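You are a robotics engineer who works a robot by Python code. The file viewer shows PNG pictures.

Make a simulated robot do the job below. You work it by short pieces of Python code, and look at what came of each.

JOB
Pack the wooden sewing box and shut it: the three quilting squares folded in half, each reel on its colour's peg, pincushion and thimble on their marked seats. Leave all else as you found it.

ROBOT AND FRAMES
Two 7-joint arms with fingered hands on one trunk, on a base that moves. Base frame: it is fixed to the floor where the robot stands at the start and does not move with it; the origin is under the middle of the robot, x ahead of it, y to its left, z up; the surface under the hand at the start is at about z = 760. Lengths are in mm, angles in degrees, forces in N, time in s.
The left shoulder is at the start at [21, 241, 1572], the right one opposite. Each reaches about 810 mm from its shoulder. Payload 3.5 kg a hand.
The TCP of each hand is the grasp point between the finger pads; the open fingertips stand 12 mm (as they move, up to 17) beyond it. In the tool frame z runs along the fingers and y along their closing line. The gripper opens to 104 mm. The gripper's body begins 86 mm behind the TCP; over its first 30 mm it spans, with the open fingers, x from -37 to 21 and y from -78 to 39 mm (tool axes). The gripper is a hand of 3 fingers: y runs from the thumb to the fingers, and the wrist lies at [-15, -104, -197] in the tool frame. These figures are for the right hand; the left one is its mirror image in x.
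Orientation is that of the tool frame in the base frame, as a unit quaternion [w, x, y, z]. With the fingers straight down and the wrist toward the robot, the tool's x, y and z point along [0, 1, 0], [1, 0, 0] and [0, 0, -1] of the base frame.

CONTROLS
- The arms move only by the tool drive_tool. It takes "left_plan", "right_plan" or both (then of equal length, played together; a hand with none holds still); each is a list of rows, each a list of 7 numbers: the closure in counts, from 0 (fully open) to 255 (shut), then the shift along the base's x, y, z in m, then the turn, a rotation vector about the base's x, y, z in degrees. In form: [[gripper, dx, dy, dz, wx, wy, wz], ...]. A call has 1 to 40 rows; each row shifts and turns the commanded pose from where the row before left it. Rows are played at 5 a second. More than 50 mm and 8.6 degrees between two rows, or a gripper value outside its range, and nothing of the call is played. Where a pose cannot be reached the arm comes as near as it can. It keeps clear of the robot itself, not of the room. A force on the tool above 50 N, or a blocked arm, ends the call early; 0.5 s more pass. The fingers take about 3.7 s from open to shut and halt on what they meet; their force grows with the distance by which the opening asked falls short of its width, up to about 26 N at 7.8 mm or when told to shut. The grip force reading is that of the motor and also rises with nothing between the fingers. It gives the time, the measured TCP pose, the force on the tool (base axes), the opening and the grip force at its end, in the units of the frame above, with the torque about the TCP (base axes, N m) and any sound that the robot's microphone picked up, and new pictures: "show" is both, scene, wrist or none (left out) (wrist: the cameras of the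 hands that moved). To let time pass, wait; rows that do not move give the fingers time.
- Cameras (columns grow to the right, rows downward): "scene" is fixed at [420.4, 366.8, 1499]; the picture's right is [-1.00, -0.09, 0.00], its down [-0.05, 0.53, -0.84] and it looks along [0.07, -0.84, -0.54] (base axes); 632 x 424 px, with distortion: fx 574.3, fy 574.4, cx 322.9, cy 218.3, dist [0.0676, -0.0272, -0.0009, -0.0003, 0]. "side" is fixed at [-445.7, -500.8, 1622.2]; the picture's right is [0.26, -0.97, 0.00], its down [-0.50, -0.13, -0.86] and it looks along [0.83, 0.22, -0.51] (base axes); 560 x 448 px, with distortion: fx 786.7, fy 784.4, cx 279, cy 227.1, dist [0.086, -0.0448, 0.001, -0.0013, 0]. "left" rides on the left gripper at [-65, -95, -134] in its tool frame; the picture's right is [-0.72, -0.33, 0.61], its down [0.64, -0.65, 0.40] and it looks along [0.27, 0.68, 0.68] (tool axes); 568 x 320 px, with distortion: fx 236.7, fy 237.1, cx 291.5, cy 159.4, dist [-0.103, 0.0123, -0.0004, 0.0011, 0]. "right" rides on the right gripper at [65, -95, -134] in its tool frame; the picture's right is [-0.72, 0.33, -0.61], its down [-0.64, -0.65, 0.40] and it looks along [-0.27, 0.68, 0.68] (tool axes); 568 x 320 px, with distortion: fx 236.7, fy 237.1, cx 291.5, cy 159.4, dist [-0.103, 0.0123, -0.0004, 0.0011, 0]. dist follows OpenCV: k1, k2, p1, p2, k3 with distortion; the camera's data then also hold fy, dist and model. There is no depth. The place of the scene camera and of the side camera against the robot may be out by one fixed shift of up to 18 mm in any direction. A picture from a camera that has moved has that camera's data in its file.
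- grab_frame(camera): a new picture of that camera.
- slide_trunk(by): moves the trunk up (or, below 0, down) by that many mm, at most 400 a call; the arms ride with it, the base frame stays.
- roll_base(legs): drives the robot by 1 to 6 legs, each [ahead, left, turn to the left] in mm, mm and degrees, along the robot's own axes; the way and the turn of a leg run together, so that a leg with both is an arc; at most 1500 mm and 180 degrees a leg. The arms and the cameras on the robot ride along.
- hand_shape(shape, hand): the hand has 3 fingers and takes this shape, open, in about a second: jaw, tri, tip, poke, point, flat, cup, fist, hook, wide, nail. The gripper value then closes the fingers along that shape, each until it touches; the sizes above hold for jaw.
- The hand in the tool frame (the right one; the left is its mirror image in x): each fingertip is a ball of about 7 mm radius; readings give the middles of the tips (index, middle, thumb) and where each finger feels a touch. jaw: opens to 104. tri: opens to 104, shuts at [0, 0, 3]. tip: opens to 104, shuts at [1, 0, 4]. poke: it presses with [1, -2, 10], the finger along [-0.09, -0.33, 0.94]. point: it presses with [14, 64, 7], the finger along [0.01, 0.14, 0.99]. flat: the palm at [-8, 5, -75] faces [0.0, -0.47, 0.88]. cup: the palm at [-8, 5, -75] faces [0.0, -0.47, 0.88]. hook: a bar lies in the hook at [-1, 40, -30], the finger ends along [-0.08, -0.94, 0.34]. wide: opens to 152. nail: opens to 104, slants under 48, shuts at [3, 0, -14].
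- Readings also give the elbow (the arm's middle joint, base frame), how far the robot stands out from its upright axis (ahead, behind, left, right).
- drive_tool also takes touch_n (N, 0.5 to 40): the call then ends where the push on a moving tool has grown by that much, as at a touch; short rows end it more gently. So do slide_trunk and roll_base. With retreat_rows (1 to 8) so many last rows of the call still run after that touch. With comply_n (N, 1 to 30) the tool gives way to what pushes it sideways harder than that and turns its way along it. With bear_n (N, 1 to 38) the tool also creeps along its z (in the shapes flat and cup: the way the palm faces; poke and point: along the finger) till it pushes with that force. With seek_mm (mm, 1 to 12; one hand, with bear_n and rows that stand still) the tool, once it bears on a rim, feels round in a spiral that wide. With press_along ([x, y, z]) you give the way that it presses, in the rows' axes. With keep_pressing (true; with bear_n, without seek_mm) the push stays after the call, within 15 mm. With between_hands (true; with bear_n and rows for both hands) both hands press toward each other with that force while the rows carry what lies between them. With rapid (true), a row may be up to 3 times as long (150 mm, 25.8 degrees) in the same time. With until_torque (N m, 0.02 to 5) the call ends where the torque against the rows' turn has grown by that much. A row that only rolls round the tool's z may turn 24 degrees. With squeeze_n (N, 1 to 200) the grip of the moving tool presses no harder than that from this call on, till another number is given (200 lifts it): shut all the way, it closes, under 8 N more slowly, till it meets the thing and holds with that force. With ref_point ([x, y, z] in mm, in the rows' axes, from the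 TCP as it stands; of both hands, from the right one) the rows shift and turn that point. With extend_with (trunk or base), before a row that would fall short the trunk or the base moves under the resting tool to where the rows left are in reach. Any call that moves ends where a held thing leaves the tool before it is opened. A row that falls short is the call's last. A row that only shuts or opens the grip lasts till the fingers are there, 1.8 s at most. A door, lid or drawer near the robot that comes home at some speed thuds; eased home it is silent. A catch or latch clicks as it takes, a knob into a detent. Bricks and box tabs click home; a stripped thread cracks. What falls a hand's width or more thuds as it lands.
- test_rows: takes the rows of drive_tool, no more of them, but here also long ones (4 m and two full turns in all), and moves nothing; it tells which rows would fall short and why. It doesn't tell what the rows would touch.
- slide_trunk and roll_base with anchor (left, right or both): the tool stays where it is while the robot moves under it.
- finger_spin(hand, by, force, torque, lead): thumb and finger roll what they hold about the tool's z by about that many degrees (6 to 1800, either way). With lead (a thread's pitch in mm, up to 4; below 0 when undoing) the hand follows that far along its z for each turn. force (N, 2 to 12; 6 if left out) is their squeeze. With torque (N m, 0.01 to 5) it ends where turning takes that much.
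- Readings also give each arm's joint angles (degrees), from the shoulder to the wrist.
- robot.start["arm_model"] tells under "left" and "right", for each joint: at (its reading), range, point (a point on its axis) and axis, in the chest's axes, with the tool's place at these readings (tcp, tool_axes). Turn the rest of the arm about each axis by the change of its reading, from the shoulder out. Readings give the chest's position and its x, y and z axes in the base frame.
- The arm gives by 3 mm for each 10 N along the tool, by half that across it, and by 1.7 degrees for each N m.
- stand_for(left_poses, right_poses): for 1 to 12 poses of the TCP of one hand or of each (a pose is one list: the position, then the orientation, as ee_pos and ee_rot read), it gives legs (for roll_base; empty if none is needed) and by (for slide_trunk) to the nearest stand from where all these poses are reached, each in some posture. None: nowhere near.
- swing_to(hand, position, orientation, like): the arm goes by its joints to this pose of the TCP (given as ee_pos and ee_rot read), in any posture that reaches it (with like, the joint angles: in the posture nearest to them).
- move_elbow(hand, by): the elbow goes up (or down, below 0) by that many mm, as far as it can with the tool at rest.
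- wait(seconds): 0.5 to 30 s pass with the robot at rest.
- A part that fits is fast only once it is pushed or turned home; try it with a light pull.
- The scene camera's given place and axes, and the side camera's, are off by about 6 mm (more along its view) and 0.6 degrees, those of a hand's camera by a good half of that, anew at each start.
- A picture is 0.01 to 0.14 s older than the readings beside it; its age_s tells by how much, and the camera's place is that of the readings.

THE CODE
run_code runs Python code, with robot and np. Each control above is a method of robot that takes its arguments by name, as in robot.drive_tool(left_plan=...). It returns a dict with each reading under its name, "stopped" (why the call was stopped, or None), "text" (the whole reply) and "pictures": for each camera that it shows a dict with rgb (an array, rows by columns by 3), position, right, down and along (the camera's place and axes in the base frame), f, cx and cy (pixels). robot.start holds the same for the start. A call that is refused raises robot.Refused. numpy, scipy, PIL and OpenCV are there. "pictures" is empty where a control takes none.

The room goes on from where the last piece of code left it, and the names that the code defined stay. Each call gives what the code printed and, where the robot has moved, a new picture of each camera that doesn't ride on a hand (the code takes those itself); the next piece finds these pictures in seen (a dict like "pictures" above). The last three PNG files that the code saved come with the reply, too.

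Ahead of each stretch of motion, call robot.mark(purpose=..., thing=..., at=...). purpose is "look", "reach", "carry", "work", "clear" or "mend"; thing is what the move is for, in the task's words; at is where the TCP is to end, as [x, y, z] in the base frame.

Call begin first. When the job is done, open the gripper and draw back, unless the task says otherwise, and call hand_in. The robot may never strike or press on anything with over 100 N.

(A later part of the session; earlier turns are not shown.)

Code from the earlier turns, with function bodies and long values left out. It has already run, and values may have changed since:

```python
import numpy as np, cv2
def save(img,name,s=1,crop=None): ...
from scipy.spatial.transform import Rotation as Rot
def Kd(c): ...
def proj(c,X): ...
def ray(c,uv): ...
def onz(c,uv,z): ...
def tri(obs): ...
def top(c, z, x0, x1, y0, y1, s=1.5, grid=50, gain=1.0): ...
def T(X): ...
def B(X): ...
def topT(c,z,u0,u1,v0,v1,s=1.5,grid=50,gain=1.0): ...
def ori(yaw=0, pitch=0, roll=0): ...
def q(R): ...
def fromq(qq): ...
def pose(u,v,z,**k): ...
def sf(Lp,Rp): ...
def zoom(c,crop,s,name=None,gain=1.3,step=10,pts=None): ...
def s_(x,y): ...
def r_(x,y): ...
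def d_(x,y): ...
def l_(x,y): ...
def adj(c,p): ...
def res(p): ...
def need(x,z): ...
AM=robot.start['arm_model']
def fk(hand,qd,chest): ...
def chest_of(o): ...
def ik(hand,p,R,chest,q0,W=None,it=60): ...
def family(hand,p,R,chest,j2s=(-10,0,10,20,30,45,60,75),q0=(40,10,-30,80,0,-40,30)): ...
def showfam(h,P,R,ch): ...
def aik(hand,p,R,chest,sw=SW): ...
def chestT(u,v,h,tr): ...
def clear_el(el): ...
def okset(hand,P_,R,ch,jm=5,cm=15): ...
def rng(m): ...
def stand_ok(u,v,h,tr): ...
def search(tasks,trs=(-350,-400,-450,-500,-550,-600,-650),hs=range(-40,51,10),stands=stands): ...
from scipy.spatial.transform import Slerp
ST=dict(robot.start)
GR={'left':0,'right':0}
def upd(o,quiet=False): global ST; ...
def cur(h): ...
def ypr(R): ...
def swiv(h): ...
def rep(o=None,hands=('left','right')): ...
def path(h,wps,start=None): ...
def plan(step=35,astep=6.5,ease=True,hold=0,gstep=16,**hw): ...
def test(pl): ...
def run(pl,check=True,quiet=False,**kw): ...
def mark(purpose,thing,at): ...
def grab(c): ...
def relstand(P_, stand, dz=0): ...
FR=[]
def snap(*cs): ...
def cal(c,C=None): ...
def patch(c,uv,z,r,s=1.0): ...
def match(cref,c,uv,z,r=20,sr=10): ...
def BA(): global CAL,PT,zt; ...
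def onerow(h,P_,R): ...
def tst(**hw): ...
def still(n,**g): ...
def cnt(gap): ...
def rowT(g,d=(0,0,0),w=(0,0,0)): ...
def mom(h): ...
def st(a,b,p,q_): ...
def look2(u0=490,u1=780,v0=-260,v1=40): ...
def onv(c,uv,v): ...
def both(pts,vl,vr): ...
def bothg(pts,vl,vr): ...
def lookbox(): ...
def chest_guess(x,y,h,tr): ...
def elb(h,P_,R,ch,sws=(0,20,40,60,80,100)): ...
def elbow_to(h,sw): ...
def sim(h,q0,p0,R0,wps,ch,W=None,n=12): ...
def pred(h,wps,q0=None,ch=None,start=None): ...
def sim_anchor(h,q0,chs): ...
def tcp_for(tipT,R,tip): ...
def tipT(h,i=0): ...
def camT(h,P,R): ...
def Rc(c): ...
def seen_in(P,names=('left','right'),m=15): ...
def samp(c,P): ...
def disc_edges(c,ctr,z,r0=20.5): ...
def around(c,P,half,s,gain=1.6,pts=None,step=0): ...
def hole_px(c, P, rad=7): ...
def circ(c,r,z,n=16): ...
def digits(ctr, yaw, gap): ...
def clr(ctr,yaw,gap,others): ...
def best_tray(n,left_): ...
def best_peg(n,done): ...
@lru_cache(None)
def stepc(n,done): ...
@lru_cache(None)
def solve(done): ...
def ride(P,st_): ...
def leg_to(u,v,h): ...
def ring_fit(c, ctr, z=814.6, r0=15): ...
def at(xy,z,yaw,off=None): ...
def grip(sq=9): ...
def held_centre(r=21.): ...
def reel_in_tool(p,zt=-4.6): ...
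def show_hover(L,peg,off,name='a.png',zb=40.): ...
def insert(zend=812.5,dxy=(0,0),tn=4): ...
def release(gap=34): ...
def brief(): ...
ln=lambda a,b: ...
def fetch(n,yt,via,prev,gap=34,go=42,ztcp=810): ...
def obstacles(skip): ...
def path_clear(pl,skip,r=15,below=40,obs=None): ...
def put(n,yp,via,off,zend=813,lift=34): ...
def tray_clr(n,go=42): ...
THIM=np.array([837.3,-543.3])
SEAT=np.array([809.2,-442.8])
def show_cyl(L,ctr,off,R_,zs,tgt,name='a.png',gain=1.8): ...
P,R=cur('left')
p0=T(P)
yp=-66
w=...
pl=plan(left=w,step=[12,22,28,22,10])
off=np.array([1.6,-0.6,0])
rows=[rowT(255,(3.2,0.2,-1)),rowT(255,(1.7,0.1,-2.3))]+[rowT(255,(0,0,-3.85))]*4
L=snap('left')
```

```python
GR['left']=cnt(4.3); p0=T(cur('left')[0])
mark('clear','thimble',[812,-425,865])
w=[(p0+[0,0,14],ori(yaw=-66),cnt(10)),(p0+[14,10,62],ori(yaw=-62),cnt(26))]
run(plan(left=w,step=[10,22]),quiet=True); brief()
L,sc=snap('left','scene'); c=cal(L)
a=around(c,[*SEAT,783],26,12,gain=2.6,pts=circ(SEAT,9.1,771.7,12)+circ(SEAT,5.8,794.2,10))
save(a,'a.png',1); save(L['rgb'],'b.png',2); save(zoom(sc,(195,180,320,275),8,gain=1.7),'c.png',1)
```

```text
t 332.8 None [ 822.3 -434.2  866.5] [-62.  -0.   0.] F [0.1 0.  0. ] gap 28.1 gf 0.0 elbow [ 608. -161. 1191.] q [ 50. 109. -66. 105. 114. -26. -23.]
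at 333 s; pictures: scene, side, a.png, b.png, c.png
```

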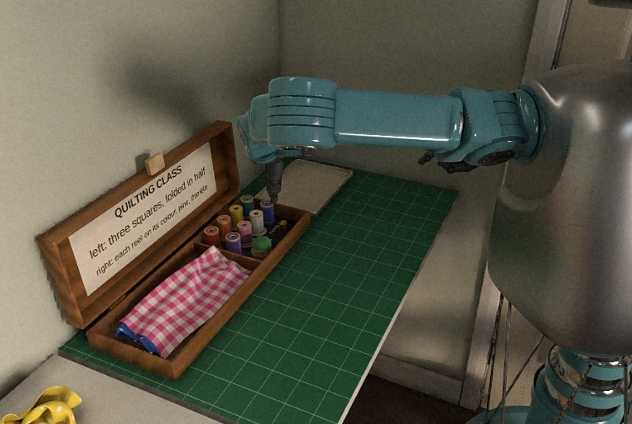

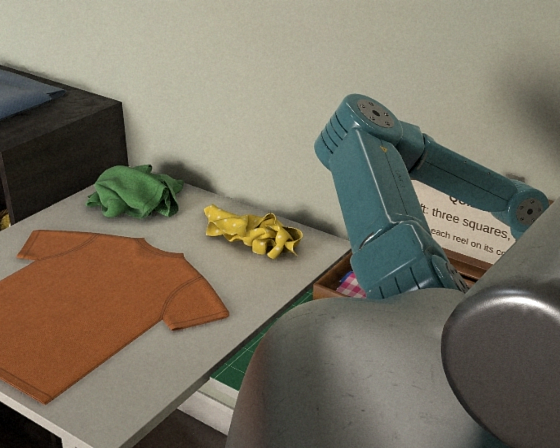

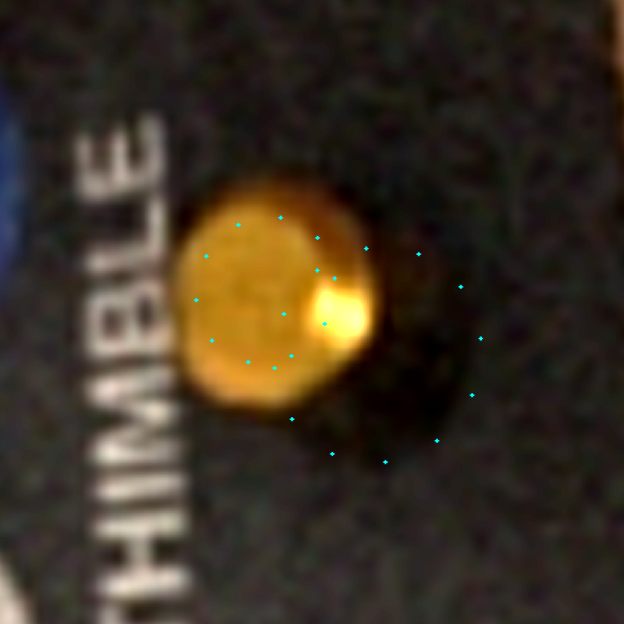

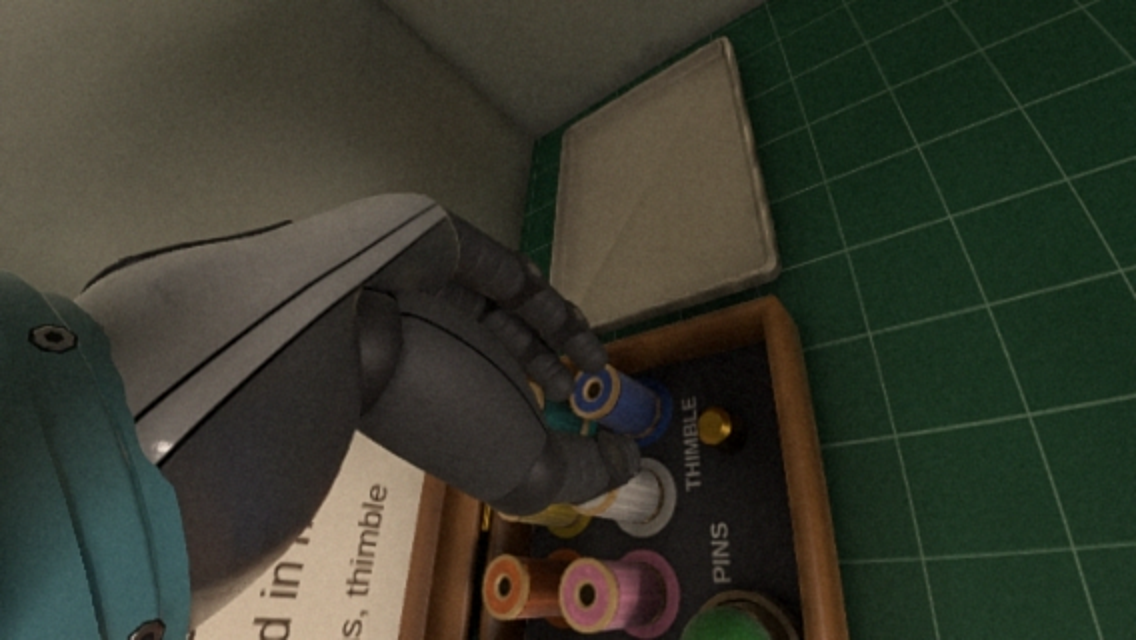

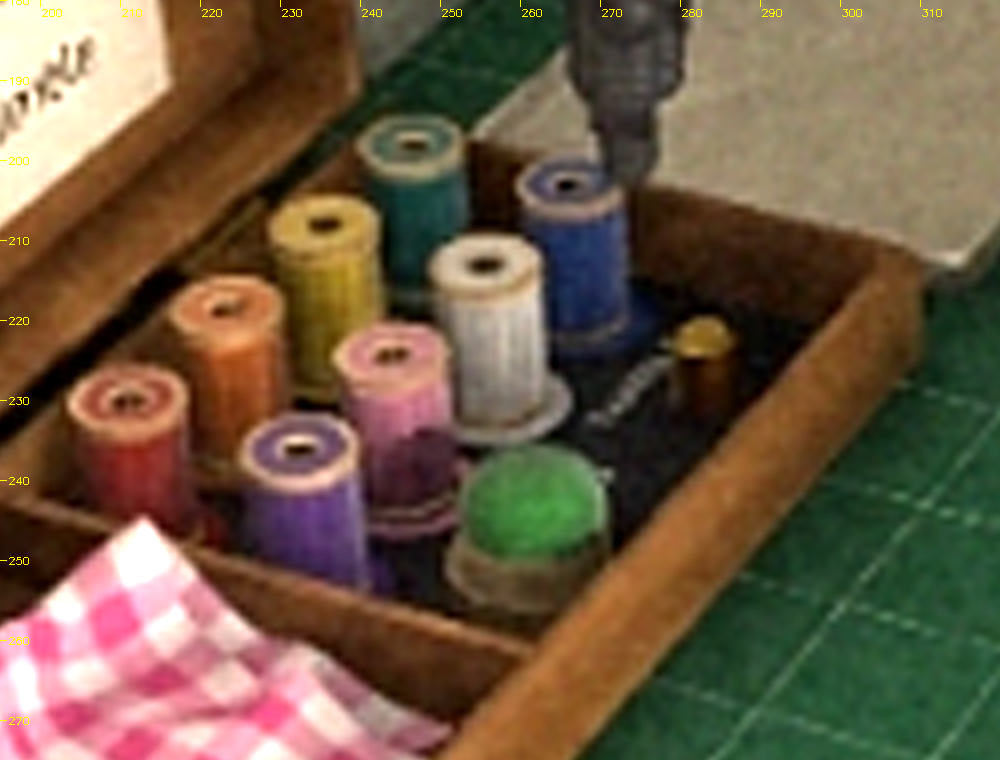

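```python
X,e=tri([(cal(L),(355.8,212)),(cal(sc),(282.8,221.8))]); print('thimble top',T(X).round(1),np.abs(e).max(1).round(1))
TAB=[975,-248,1000]
cand=seen_in(TAB,('left','right'),20); tiles=[]
for i,n,uv,d,pos in cand:
    if d>520: continue
    c=cal(FR[i]); h=int(237*38/d)+6
    im=cv2.resize(around(c,TAB,h,4,gain=1.4),(220,220)); cv2.putText(im,f'{i}{n[0]} {d}',(2,14),cv2.FONT_HERSHEY_SIMPLEX,.5,(0,0,255),1); tiles.append(im)
print(len(tiles)); tiles=tiles[-56:]; W=8
while len(tiles)%W: tiles.append(np.zeros_like(tiles[0]))
save(np.vstack([np.hstack(tiles[i:i+W]) for i in range(0,len(tiles),W)]),'a.png',1)
```

```text
thimble top [ 810.1 -443.2  793. ] [0.2 0.1]
16
at 333 s; pictures: a.png
```

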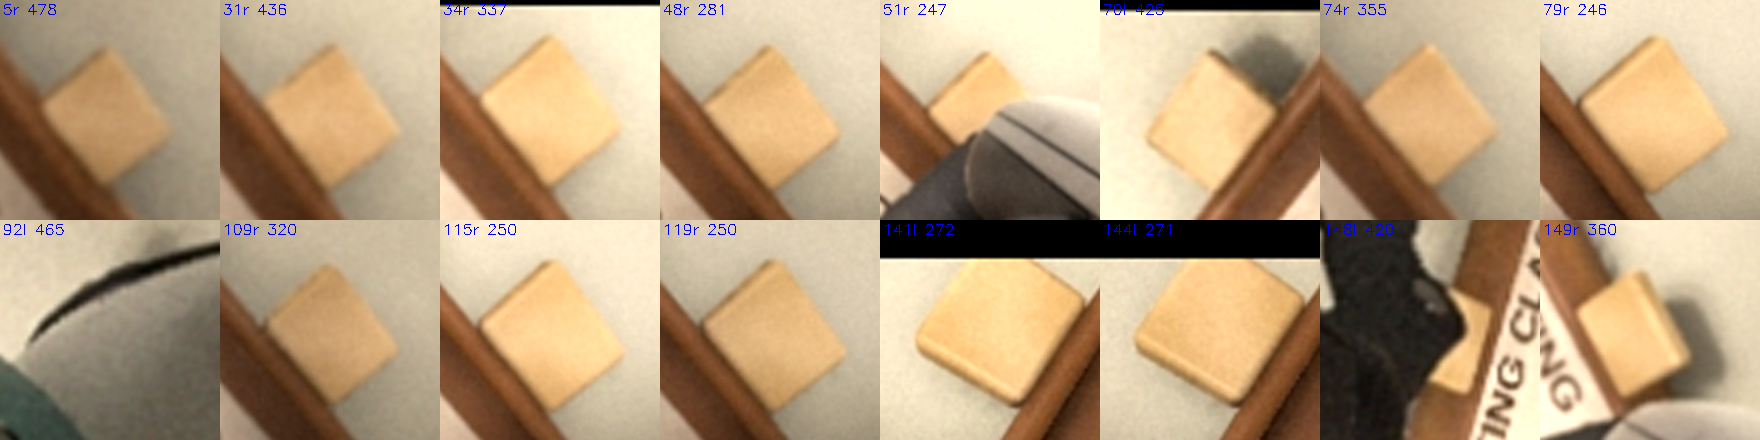

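```python
def tile(i,half,s,c=None):
    c=cal(FR[i]) if c is None else c; uv=proj(c,B(TAB))[0]; x0,y0=int(uv[0]-half),int(uv[1]-half)
    return zoom(c,(x0,y0,x0+2*half,y0+2*half),s,gain=1.25,step=10)
sd=snap('side')
row1=[tile(115,40,7),tile(144,40,7),tile(149,40,7)]
row2=[tile(70,28,10),tile(None,28,10,cal(sc)),tile(None,28,10,cal(sd))]
save(np.vstack([np.hstack(row1),np.hstack(row2)]),'a.png',1)
print([T(cal(FR[i])['position']).round() for i in (115,144,149,70)])
```

```text
[array([ 733., -186.,  991.]), array([ 719., -160.,  978.]), array([ 675., -276., 1196.]), array([ 560., -341., 1019.])]
at 333 s; pictures: a.png
```

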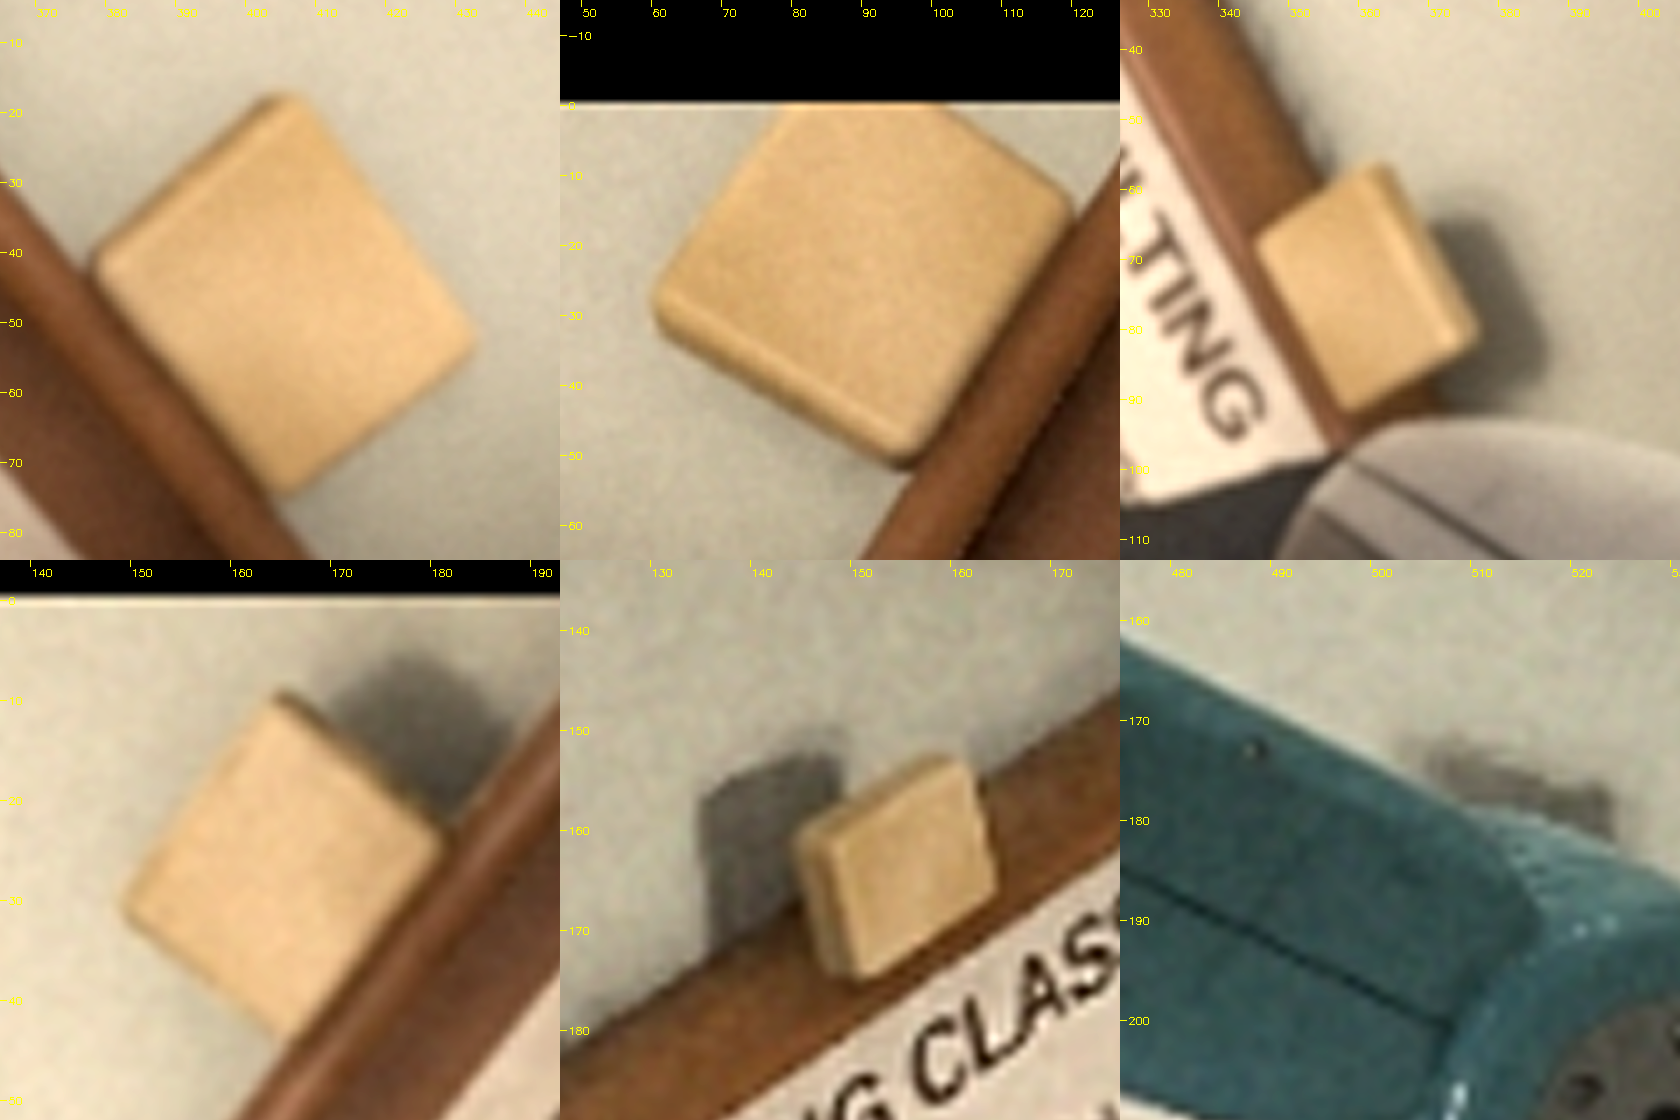

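```python
C=lambda i: cal(FR[i])
pts={'front top left':[(C(115),(407.5,16.5)),(C(144),(60,25.5)),(C(149),(360.5,58)),(C(70),(148.7,30.5)),(cal(sc),(148,162))],
     'front top right':[(C(115),(433.5,52.5)),(C(149),(374,83)),(C(70),(164,9.5)),(cal(sc),(162,153.5))],
     'front bottom left':[(C(115),(378.5,42.5)),(C(144),(98,51)),(C(149),(344.8,67.5)),(C(70),(166,44.5)),(cal(sc),(150.8,175.5))],
     'front bottom right':[(C(115),(405.5,75.5)),(C(144),(121.5,15)),(C(149),(358.5,92.5)),(C(70),(181.7,24.5)),(cal(sc),(165,166))],
     'back top left':[(C(149),(364.3,55.5)),(cal(sc),(144,160))]}
for k,ob in pts.items():
    X,e=tri(ob); print(k,T(X).round(1),np.abs(e).max(1).round(1))
save(zoom(cal(sc),(20,110,260,350),5,gain=1.3),'a.png',1)
save(zoom(C(149),(150,0,450,320),4,gain=1.3),'b.png',1)
```

```text
front top left [ 959.2 -228.  1012.5] [1.5 2.  0.2 0.2 0.6]
front top right [ 958.9 -265.1 1012.6] [0.6 0.6 0.2 0.5]
front bottom left [ 958.8 -227.1  983.9] [0.5 2.  0.9 0.2 0.1]
front bottom right [ 958.5 -265.9  984.1] [0.6 1.6 0.6 0.5 0.5]
back top left [ 967.7 -226.9 1014. ] [0.1 0. ]
at 333 s; pictures: a.png, b.png
```

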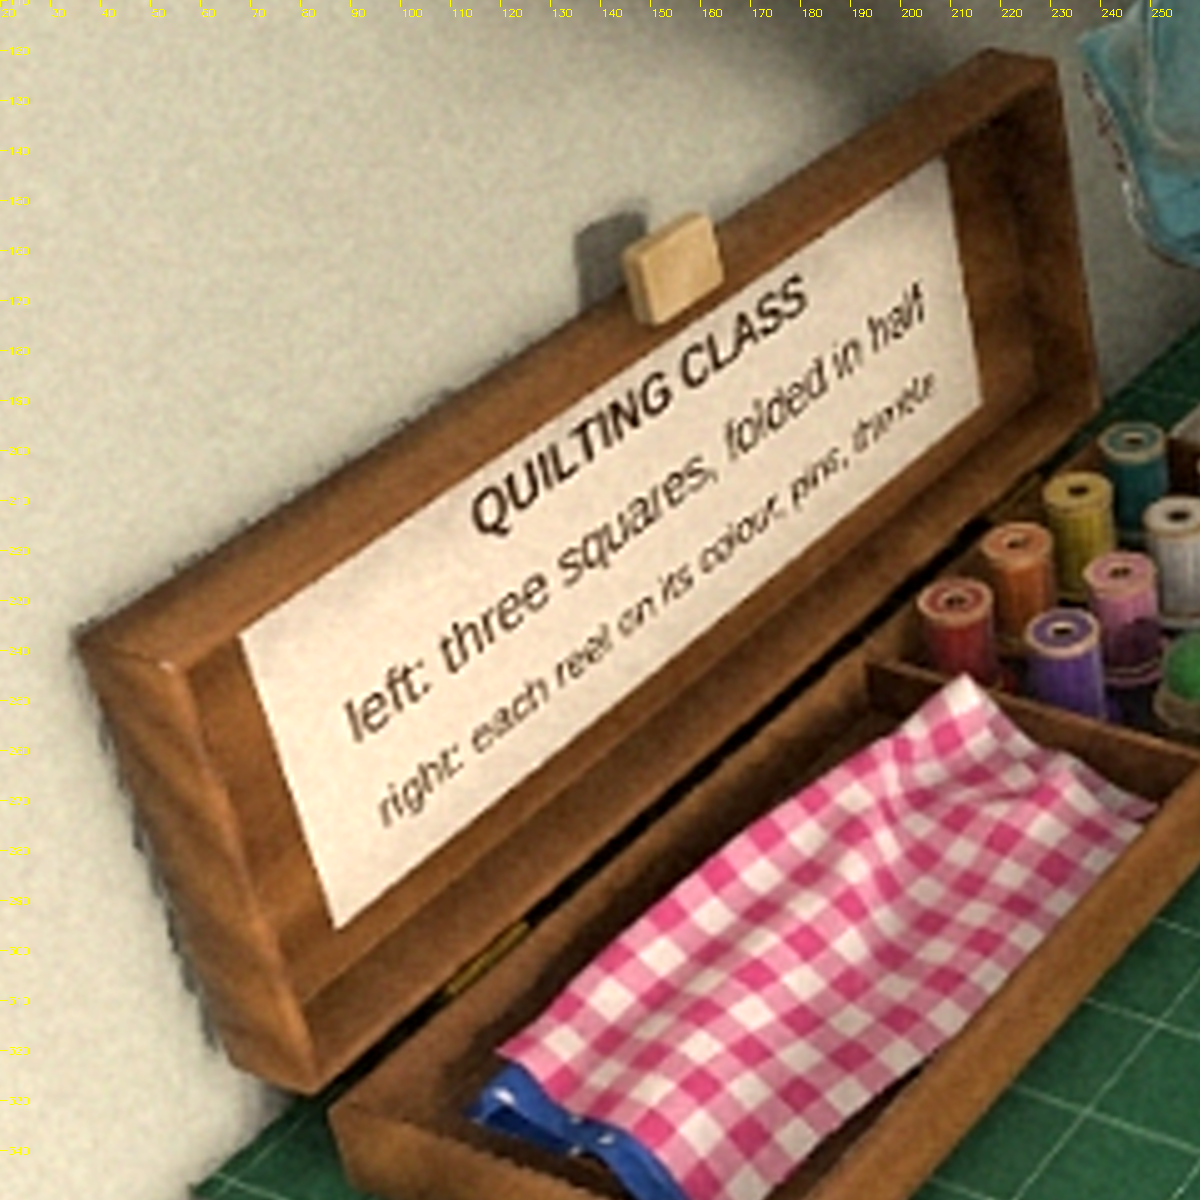

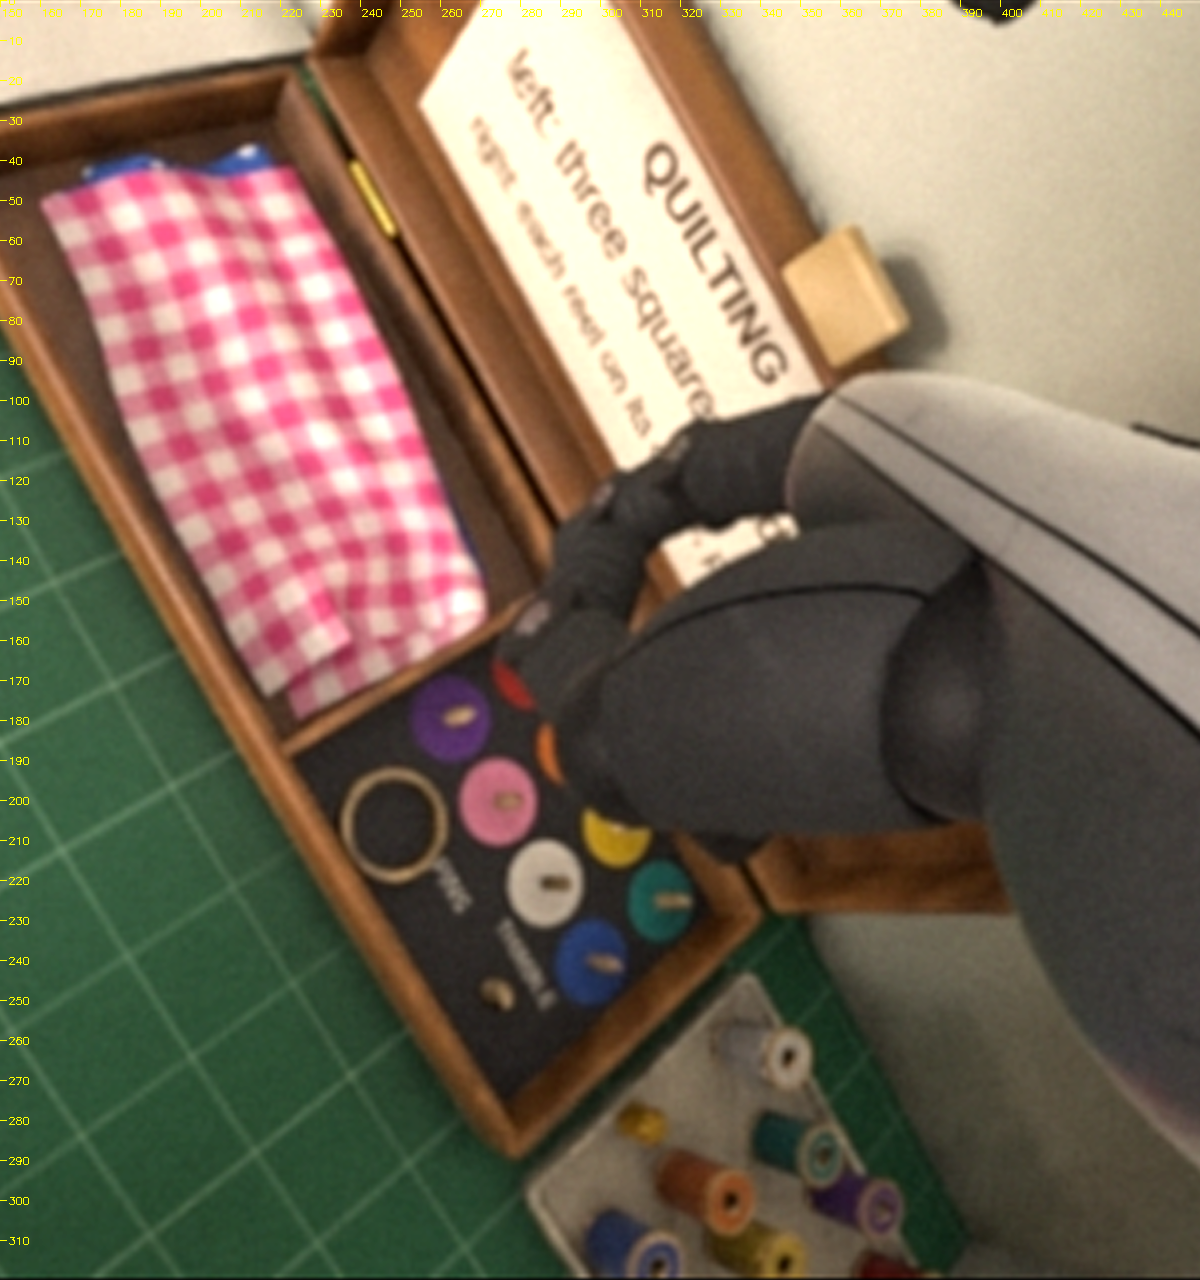

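```python
brief()
```

```text
  t 332.8 None [ 822.3 -434.2  866.5] [-62.  -0.   0.] F [0.1 0.  0. ] gap 28.1 gf 0.0 elbow [ 608. -161. 1191.] q [ 50. 109. -66. 105. 114. -26. -23.]
at 333 s; pictures: none, as the robot has not moved
```

```python
sc,sd,lf=snap('scene','side','left')
save(sc['rgb'],'a.png',2)
save(sd['rgb'],'b.png',2)
save(lf['rgb'],'c.png',2)
print(ST['left_fingertips'])
print(ST['text'] if 'text' in ST else '')
```

```text
[[-6.0, 21.0, 4.3], [11.0, 21.6, 3.2], [0.1, -20.8, 3.0]]
t: 0.0
left_ee_pos: [282.8, -18.3, 1111.7]
left_ee_rot: [0.0, 0.707, 0.707, 0.0]
left_wrist_force: [0.0, 0.0, 0.0]
left_moment: [0.0, 0.0, 0.0]
left_finger_gap: 103.7
left_grip_force: 0.1
left_shape: jaw
left_fingertips: [[-6.1, 57.8, 3.2], [10.7, 59.0, 4.1], [-0.4, -58.6, 1.8]]
left_joint angles: [8.2, 7.6, -66.9, 106.9, -23.5, -88.2, 65.7]
left_elbow: [75.0, 254.0, 1275.0]
right_ee_pos: [375.6, -425.2, 1101.2]
right_ee_rot: [0.0, 0.707, 0.707, 0.0]
right_wrist_force: [0.0, 0.0, 0.0]
right_moment: [0.0, 0.0, 0.0]
right_finger_gap: 103.7
right_grip_force: 0.0
right_shape: jaw
right_fingertips: [[5.7, 57.8, 2.2], [-11.4, 59.1, 4.8], [-0.1, -59.0, 2.8]]
right_joint angles: [-0.2, 67.9, -35.1, 98.7, 30.2, -30.3, 44.7]
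right_elbow: [43.0, -514.0, 1444.0]
trunk travel left (down, up): [-667.0, 88.0]
robot x, y, heading: [0.0, 0.2, -0.0]
stands out: [450.0, 240.0, 320.0, 580.0]
chest position: [0.6, 0.0, 1572.5]
chest axes: [[1.0, 0.0, -0.0017], [0.0, 1.0, 0.0], [0.0017, 0.0, 1.0]]
at 333 s; pictures: a.png, b.png, c.png
```

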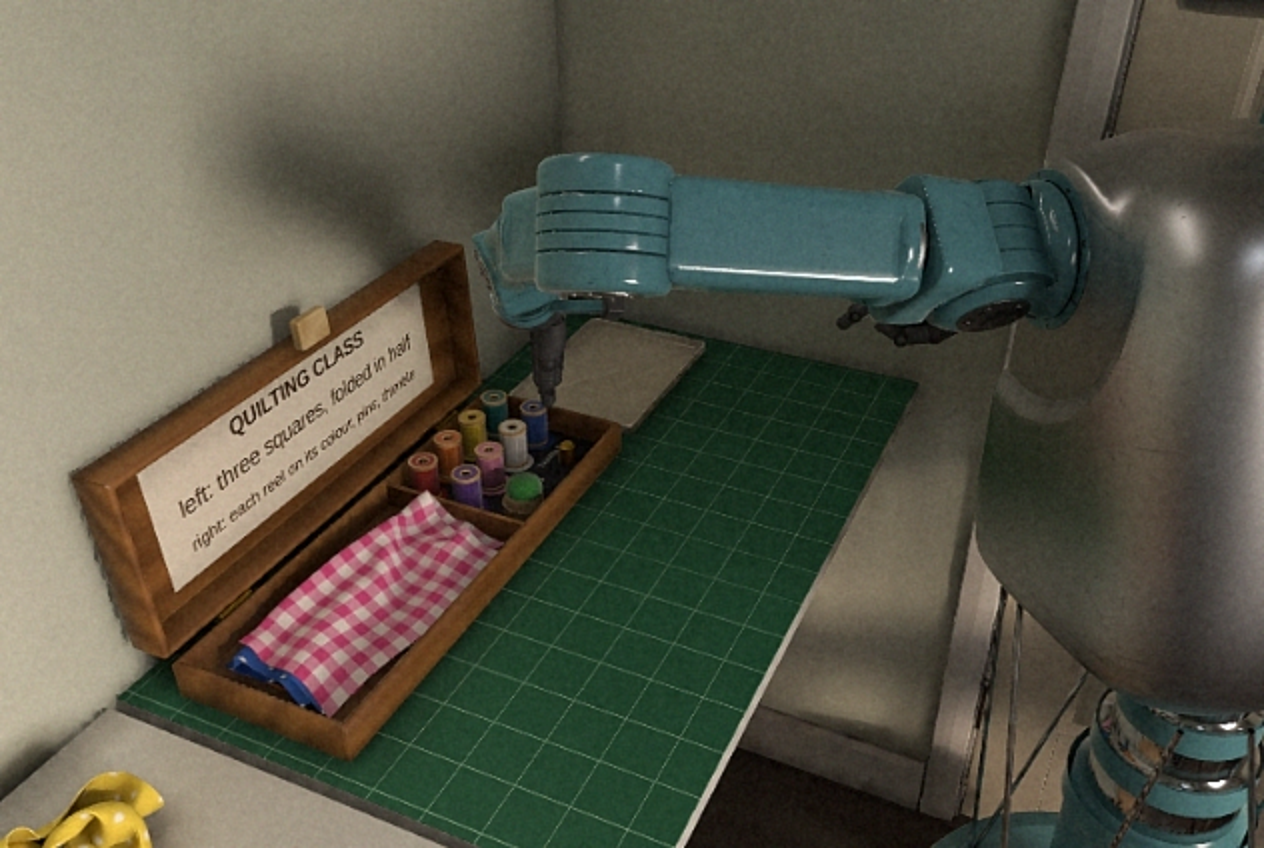

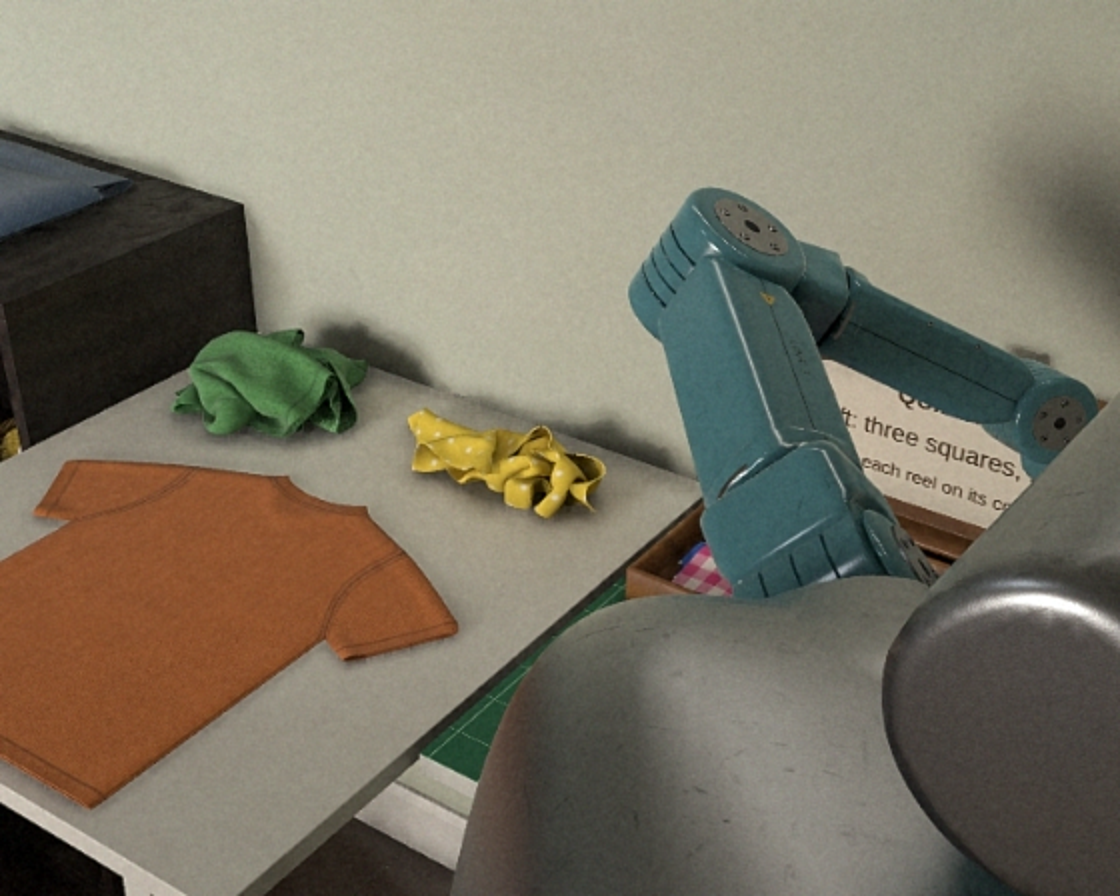

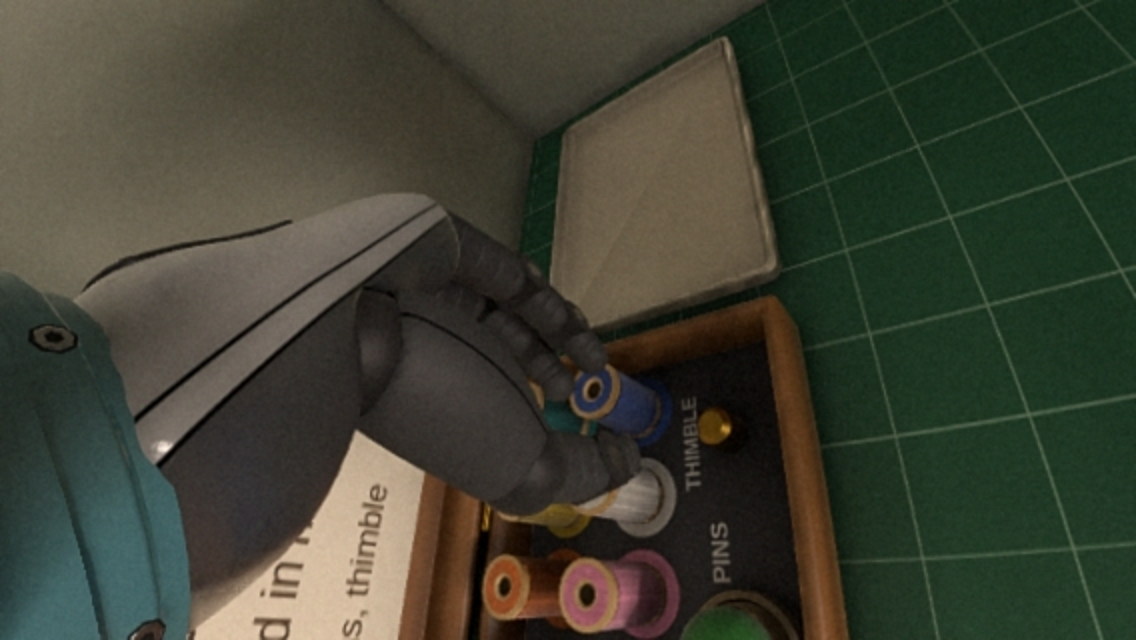

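```python
HNG=np.array([948.,-246.5,801.])
vax=B([0,1,0])
def lidpt(phi,r,h,dv=0):
    a=np.radians(phi)
    return HNG+np.array([-r*np.cos(a)+h*np.sin(a),dv,r*np.sin(a)+h*np.cos(a)])
def lidpose(phi,delta,psi=0,r=200,h=15.5,dv=0):
    R=Rot.from_rotvec(np.radians(phi)*vax)*ori(psi,90+delta)
    return tcp_for(lidpt(phi,r,h,dv),R,[1.5,0,3.5]),R
print(lidpose(90,33)[0],ypr(lidpose(90,33)[1]),lidpose(0,-35)[0],ypr(lidpose(0,-35)[1]))
ch=chest_of(ST)
print(AM['left']['range'])
for psi in (0,-15,-30):
    print('psi',psi)
    for phi,d in ((90,33),(60,10),(30,-12),(0,-35)):
        P_,R_=lidpose(phi,d,psi); elb('left',P_.round(),R_,ch,sws=(0,20,40,60,80,100))
```

```text
[ 961.6 -248.  1003.9] [-0. 33.  0.] [ 745.1 -248.   818.5] [-0. 55.  0.]
[[-66.0, 170.0], [-23.0, 147.0], [-147.0, 147.0], [2.0, 144.0], [-164.0, 164.0], [-115.0, 115.0], [-172.0, 172.0]]
psi 0
left [ 962. -248. 1004.] 0:[ 558 -206  928] m38 20:[ 539 -150  973] m38 40:[ 528 -111 1035] m20 60:[ 524  -94 1107] m-5 80:[ 530 -101 1180] m-34 100:[ 543 -132 1247] m-60
left [ 859. -248.  985.] 0:[ 451 -206  876] m13 20:[ 429 -141  928] m13 40:[ 420  -93 1000] m13 60:[ 426  -69 1084] m-3 80:[ 446  -72 1168] m-25 100:[ 478 -100 1244] m-49
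left [ 780. -248.  917.] 0:[ 308 -254  859] m6 20:[ 296 -181  909] m6 40:[ 307 -120  974] m6 60:[ 342  -80 1047] m0 80:[ 394  -64 1118] m-15 100:[ 460  -76 1178] m-32
left [ 745. -248.  818.] 0:[ 248 -268  880] m7 20:[ 256 -195  919] m17 40:[ 290 -134  963] m15 60:[ 344  -93 1009] m7 80:[ 414  -75 1049] m0 100:[ 490  -83 1080] m-6
psi -15
left [ 962. -247. 1004.] 0:[ 549 -196  930] m41 20:[ 528 -142  973] m41 40:[ 515 -105 1034] m19 60:[ 512  -89 1105] m-5 80:[ 519  -96 1176] m-31 100:[ 536 -125 1241] m-57
left [ 859. -247.  985.] 0:[ 442 -195  881] m20 20:[ 414 -135  932] m20 40:[ 401  -91 1002] m15 60:[ 405  -68 1082] m-3 80:[ 426  -68 1164] m-23 100:[ 460  -92 1236] m-45
left [ 780. -247.  917.] 0:[ 324 -245  858] m15 20:[ 299 -180  908] m15 40:[ 298 -124  973] m15 60:[ 322  -84 1046] m0 80:[ 366  -66 1117] m-14 100:[ 426  -70 1178] m-30
left [ 745. -247.  818.] 0:[ 272 -270  867] m10 20:[ 264 -203  908] m8 40:[ 280 -144  956] m1 60:[ 319  -99 1007] m6 80:[ 377  -74 1053] m-1 100:[ 446  -71 1090] m-10
psi -30
left [ 962. -246. 1004.] 0:[ 539 -189  928] m44 20:[ 517 -138  971] m39 40:[ 505 -102 1030] m18 60:[ 503  -86 1098] m-4 80:[ 513  -91 1168] m-28 100:[ 532 -118 1230] m-53
left [ 859. -246.  985.] 0:[ 440 -189  886] m29 20:[ 410 -134  934] m29 40:[ 396  -92 1000] m15 60:[ 400  -69 1075] m-2 80:[ 422  -66 1151] m-21 100:[ 459  -86 1219] m-41
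left [ 780. -246.  917.] 0:[ 351 -227  861] m26 20:[ 322 -170  908] m28 40:[ 316 -120  970] m17 60:[ 332  -84 1039] m2 80:[ 369  -66 1107] m-12 100:[ 422  -68 1166] m-27
left [ 745. -246.  818.] 0:[ 313 -252  858] m18 20:[ 296 -194  898] m22 40:[ 301 -141  947] m-5 60:[ 328 -100 1000] m7 80:[ 375  -75 1049] m0 100:[ 434  -69 1090] m-9
at 333 s; pictures: none, as the robot has not moved
```

```python
def arc(psi,d0=33,d1=-35,g=cnt(15),phis=(90,80,70,60,50,40,30,20,10,0)):
    return [(*lidpose(p,d1+(d0-d1)*p/90,psi),g) for p in phis]
p0,R0=cur('left')
for psi in (0,-15,-25,-35):
    Pg,Rg=lidpose(90,33,psi)
    Pp=Pg+np.array([-12,0,38])
    wps=[(np.array([835,-415,930.]),ori(-55,8),cnt(28)),(np.array([890,-310,1035.]),Slerp([0,1],Rot.concatenate([R0,Rg]))(0.72),cnt(28)),(Pp,Rg,cnt(28))]+arc(psi)
    o=sim('left',ST['left_joint angles'],p0,R0,[(B(w[0]),w[1]) for w in wps],ch)
    print('psi',psi)
    for i in range(11,len(o),12): print('  ',wps[i//12][0].round(),ypr(wps[i//12][1]).round(),o[i][0].round(),o[i][1].round(),round(o[i][2],1))
    pl=plan(left=wps,step=45,astep=8); print(len(pl['left_plan']),test(pl)[:600])
```

```text
psi 0
   [ 835. -415.  930.] [-55.   8.   0.] [ 57. 118. -69. 109. 122. -23. -24.] [ 570. -137. 1216.] 0.0
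   [ 890. -310. 1035.] [-17.  24.   4.] [ 24. 146. -67. 117. 137.  19.   1.] [ 523. -221. 1358.] 8.8
   [ 950. -248. 1042.] [-0. 33.  0.] [ 13. 143. -68. 109. 155.  31.   1.] [ 560. -247. 1350.] 0.0
   [ 962. -248. 1004.] [-0. 33.  0.] [ 10. 136. -67. 106. 156.  35.  -0.] [ 586. -244. 1326.] 0.0
   [ 927. -248. 1004.] [-0. 35.  0.] [ 12. 139. -71. 115. 155.  44.  -2.] [ 572. -240. 1337.] 0.0
   [ 892. -248.  997.] [-0. 38.  0.] [ 14. 140. -76. 124. 154.  54.  -3.] [ 564. -234. 1339.] 0.0
   [ 859. -248.  985.] [ 0. 40.  0.] [ 16. 139. -80. 130. 151.  64.  -5.] [ 564. -225. 1333.] 0.0
   [ 829. -248.  967.] [ 0. 43.  0.] [ 16. 134. -85. 135. 148.  76.  -8.] [ 574. -213. 1316.] 0.0
   [ 802. -248.  944.] [-0. 45.  0.] [ 17. 128. -90. 138. 144.  87. -10.] [ 590. -200. 1287.] 0.0
   [ 780. -248.  917.] [-0. 48.  0.] [ 17. 119. -95. 137. 140.  99. -13.] [ 609. -189. 1245.] 0.0
   [ 763. -248.  886.] [-0. 50.  0.] [ 16. 109. -98. 134. 138. 108. -15.] [ 624. -182. 1196.] 0.0
   [ 751. -248.  853.] [-0. 53.  0.] [  17.   99. -100.  129.  136.  114.  -16.] [ 632. -179. 1146.] 4.0
   [ 745. -248.  818.] [-0. 55.  0.] [  24.   90. -109.  121.  137.  114.  -16.] [ 634. -183. 1098.] 22.1
20 left hand would fall short: row 20 (row 20: joint 3, 6 at its end (1 is at the shoulder); short by 10.0 mm and 1.0 degrees; another posture of the arm reaches the last pose; with extend_with the robot looks for a place from which the rows are in reach)
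left fingertips at the last pose, as now bent (base frame): [[625.0, -502.0, 834.0], [631.0, -486.0, 834.0], [604.0, -487.0, 800.0]]
psi -15
   [ 835. -415.  930.] [-55.   8.   0.] [ 57. 118. -69. 109. 122. -23. -24.] [ 570. -137. 1216.] 0.0
   [ 890. -310. 1035.] [-17.  26.  -7.] [ 40. 141. -71. 115. 135.  10.  -0.] [ 504. -162. 1321.] 0.0
   [ 950. -247. 1042.] [ -0.  33. -15.] [ 32. 137. -73. 106. 150.  24.   4.] [ 537. -179. 1317.] 0.0
   [ 962. -247. 1004.] [ -0.  33. -15.] [ 31. 130. -75. 103. 149.  28.   3.] [ 561. -176. 1292.] 0.0
   [ 926. -247. 1004.] [ -3.  36. -15.] [ 37. 134. -81. 111. 143.  34.   3.] [ 538. -162. 1297.] 0.0
   [ 892. -247.  997.] [ -5.  38. -14.] [ 41. 136. -88. 118. 137.  41.   3.] [ 520. -151. 1298.] 0.0
   [ 859. -247.  985.] [ -8.  41. -13.] [ 44. 137. -95. 124. 131.  49.   2.] [ 510. -142. 1293.] 0.0
   [ 829. -247.  967.] [-10.  44. -11.] [  46.  135. -103.  127.  125.   58.   -0.] [ 509. -134. 1283.] 0.0
   [ 802. -247.  944.] [-12.  46. -10.] [  48.  132. -112.  129.  119.   67.   -4.] [ 517. -127. 1265.] 0.0
   [ 780. -247.  917.] [-13.  48.  -7.] [  51.  126. -121.  128.  115.   77.   -7.] [ 533. -122. 1238.] 0.0
   [ 762. -247.  886.] [-14.  51.  -5.] [  55.  118. -130.  125.  112.   87.  -11.] [ 555. -122. 1204.] 0.0
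   [ 751. -247.  853.] [-15.  53.  -3.] [  59.  108. -141.  120.  113.   98.  -13.] [ 584. -134. 1162.] 0.0
   [ 745. -247.  818.] [-15.  55.   0.] [  56.   94. -146.  113.  120.  113.  -12.] [ 624. -170. 1111.] 0.1
20 every row is in reach
left fingertips at the last pose, as now bent (base frame): [[622.0, -504.0, 833.0], [631.0, -490.0, 833.0], [605.0, -484.0, 799.0]]
psi -25
   [ 835. -415.  930.] [-55.   8.   0.] [ 57. 118. -69. 109. 122. -23. -24.] [ 570. -137. 1216.] 0.0
   [ 890. -310. 1035.] [-16.  27. -15.] [ 53. 138. -74. 113. 137.   5.  -3.] [ 495. -130. 1285.] 0.0
   [ 950. -247. 1042.] [ -0.  33. -25.] [ 48. 133. -78. 104. 149.  18.   3.] [ 521. -139. 1281.] 0.0
   [ 962. -247. 1004.] [ -0.  33. -25.] [ 50. 127. -82. 101. 146.  21.   3.] [ 542. -135. 1254.] 0.0
   [ 926. -246. 1004.] [ -5.  36. -25.] [ 59. 132. -89. 108. 136.  24.   4.] [ 510. -114. 1246.] 0.0
   [ 892. -246.  997.] [ -9.  40. -23.] [ 67. 136. -97. 114. 126.  27.   6.] [ 481.  -98. 1235.] 0.0
   [ 859. -246.  985.] [-13.  43. -22.] [  72.  139. -104.  118.  115.   31.    7.] [ 457.  -87. 1222.] 0.0
   [ 829. -246.  967.] [-17.  46. -19.] [  76.  141. -112.  121.  105.   37.    8.] [ 440.  -80. 1211.] 0.0
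   [ 802. -246.  944.] [-20.  48. -16.] [  78.  142. -120.  121.   97.   43.    6.] [ 433.  -76. 1199.] 0.0
   [ 780. -246.  917.] [-22.  50. -12.] [  82.  141. -129.  120.   90.   49.    3.] [ 432.  -72. 1182.] 0.0
   [ 762. -246.  886.] [-24.  52.  -8.] [  87.  139. -138.  117.   85.   55.   -1.] [ 434.  -68. 1158.] 0.0
   [ 751. -246.  853.] [-25.  54.  -4.] [  95.  138. -146.  113.   80.   59.   -6.] [ 435.  -67. 1127.] 7.5
   [ 745. -247.  818.] [-25.  55.   0.] [ 110.  146. -146.  107.   65.   50.   -5.] [ 399.  -70. 1066.] 37.1
21 every row is in reach
left fingertips at the last pose, as now bent (base frame): [[619.0, -504.0, 833.0], [631.0, -492.0, 833.0], [607.0, -482.0, 799.0]]
psi -35
   [ 835. -415.  930.] [-55.   8.   0.] [ 57. 118. -69. 109. 122. -23. -24.] [ 570. -137. 1216.] 0.0
   [ 890. -310. 1035.] [-17.  28. -22.] [ 64. 135. -79. 111. 141.  -0.  -7.] [ 488. -106. 1249.] 0.0
   [ 950. -246. 1042.] [ -0.  33. -35.] [ 64. 131. -84. 102. 150.  13.   1.] [ 507. -109. 1238.] 0.0
   [ 962. -246. 1004.] [ -0.  33. -35.] [ 70. 126. -90.  99. 146.  15.   0.] [ 524. -106. 1207.] 0.0
   [ 926. -246. 1004.] [ -7.  38. -34.] [ 85. 132. -98. 104. 134.  12.  -0.] [ 483.  -82. 1174.] 0.0
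   [ 892. -246.  997.] [-14.  42. -33.] [ 101.  140. -104.  109.  122.    5.   -2.] [ 440.  -68. 1120.] 0.0
   [ 859. -246.  985.] [-19.  46. -30.] [ 119.  146. -106.  112.  116.   -8.  -13.] [ 414.  -76. 1047.] 26.0
   [ 829. -246.  967.] [-24.  48. -26.] [ 124.  146. -108.  114.  138.  -14.  -45.] [ 418.  -82. 1028.] 81.5
   [ 802. -246.  944.] [-28.  51. -22.] [ 123.  146. -113.  115.  163.  -18.  -79.] [ 417.  -81. 1030.] 110.6
   [ 780. -246.  917.] [-31.  52. -17.] [ 125.  146. -117.  115.  163.  -25.  -92.] [ 420.  -85. 1019.] 138.1
   [ 762. -246.  886.] [-33.  54. -11.] [ 127.  146. -121.  113.  163.  -31. -106.] [ 421.  -89. 1009.] 149.2
   [ 751. -246.  853.] [-35.  54.  -6.] [ 129.  146. -125.  109.  163.  -37. -118.] [ 424.  -93. 1000.] 149.6
   [ 745. -246.  818.] [-35.  55.   0.] [ 132.  146. -129.  104.  163.  -41. -129.] [427. -99. 988.] 146.8
21 every row is in reach
left fingertips at the last pose, as now bent (base frame): [[617.0, -505.0, 834.0], [631.0, -495.0, 834.0], [609.0, -481.0, 800.0]]
at 333 s; pictures: scene, side
```

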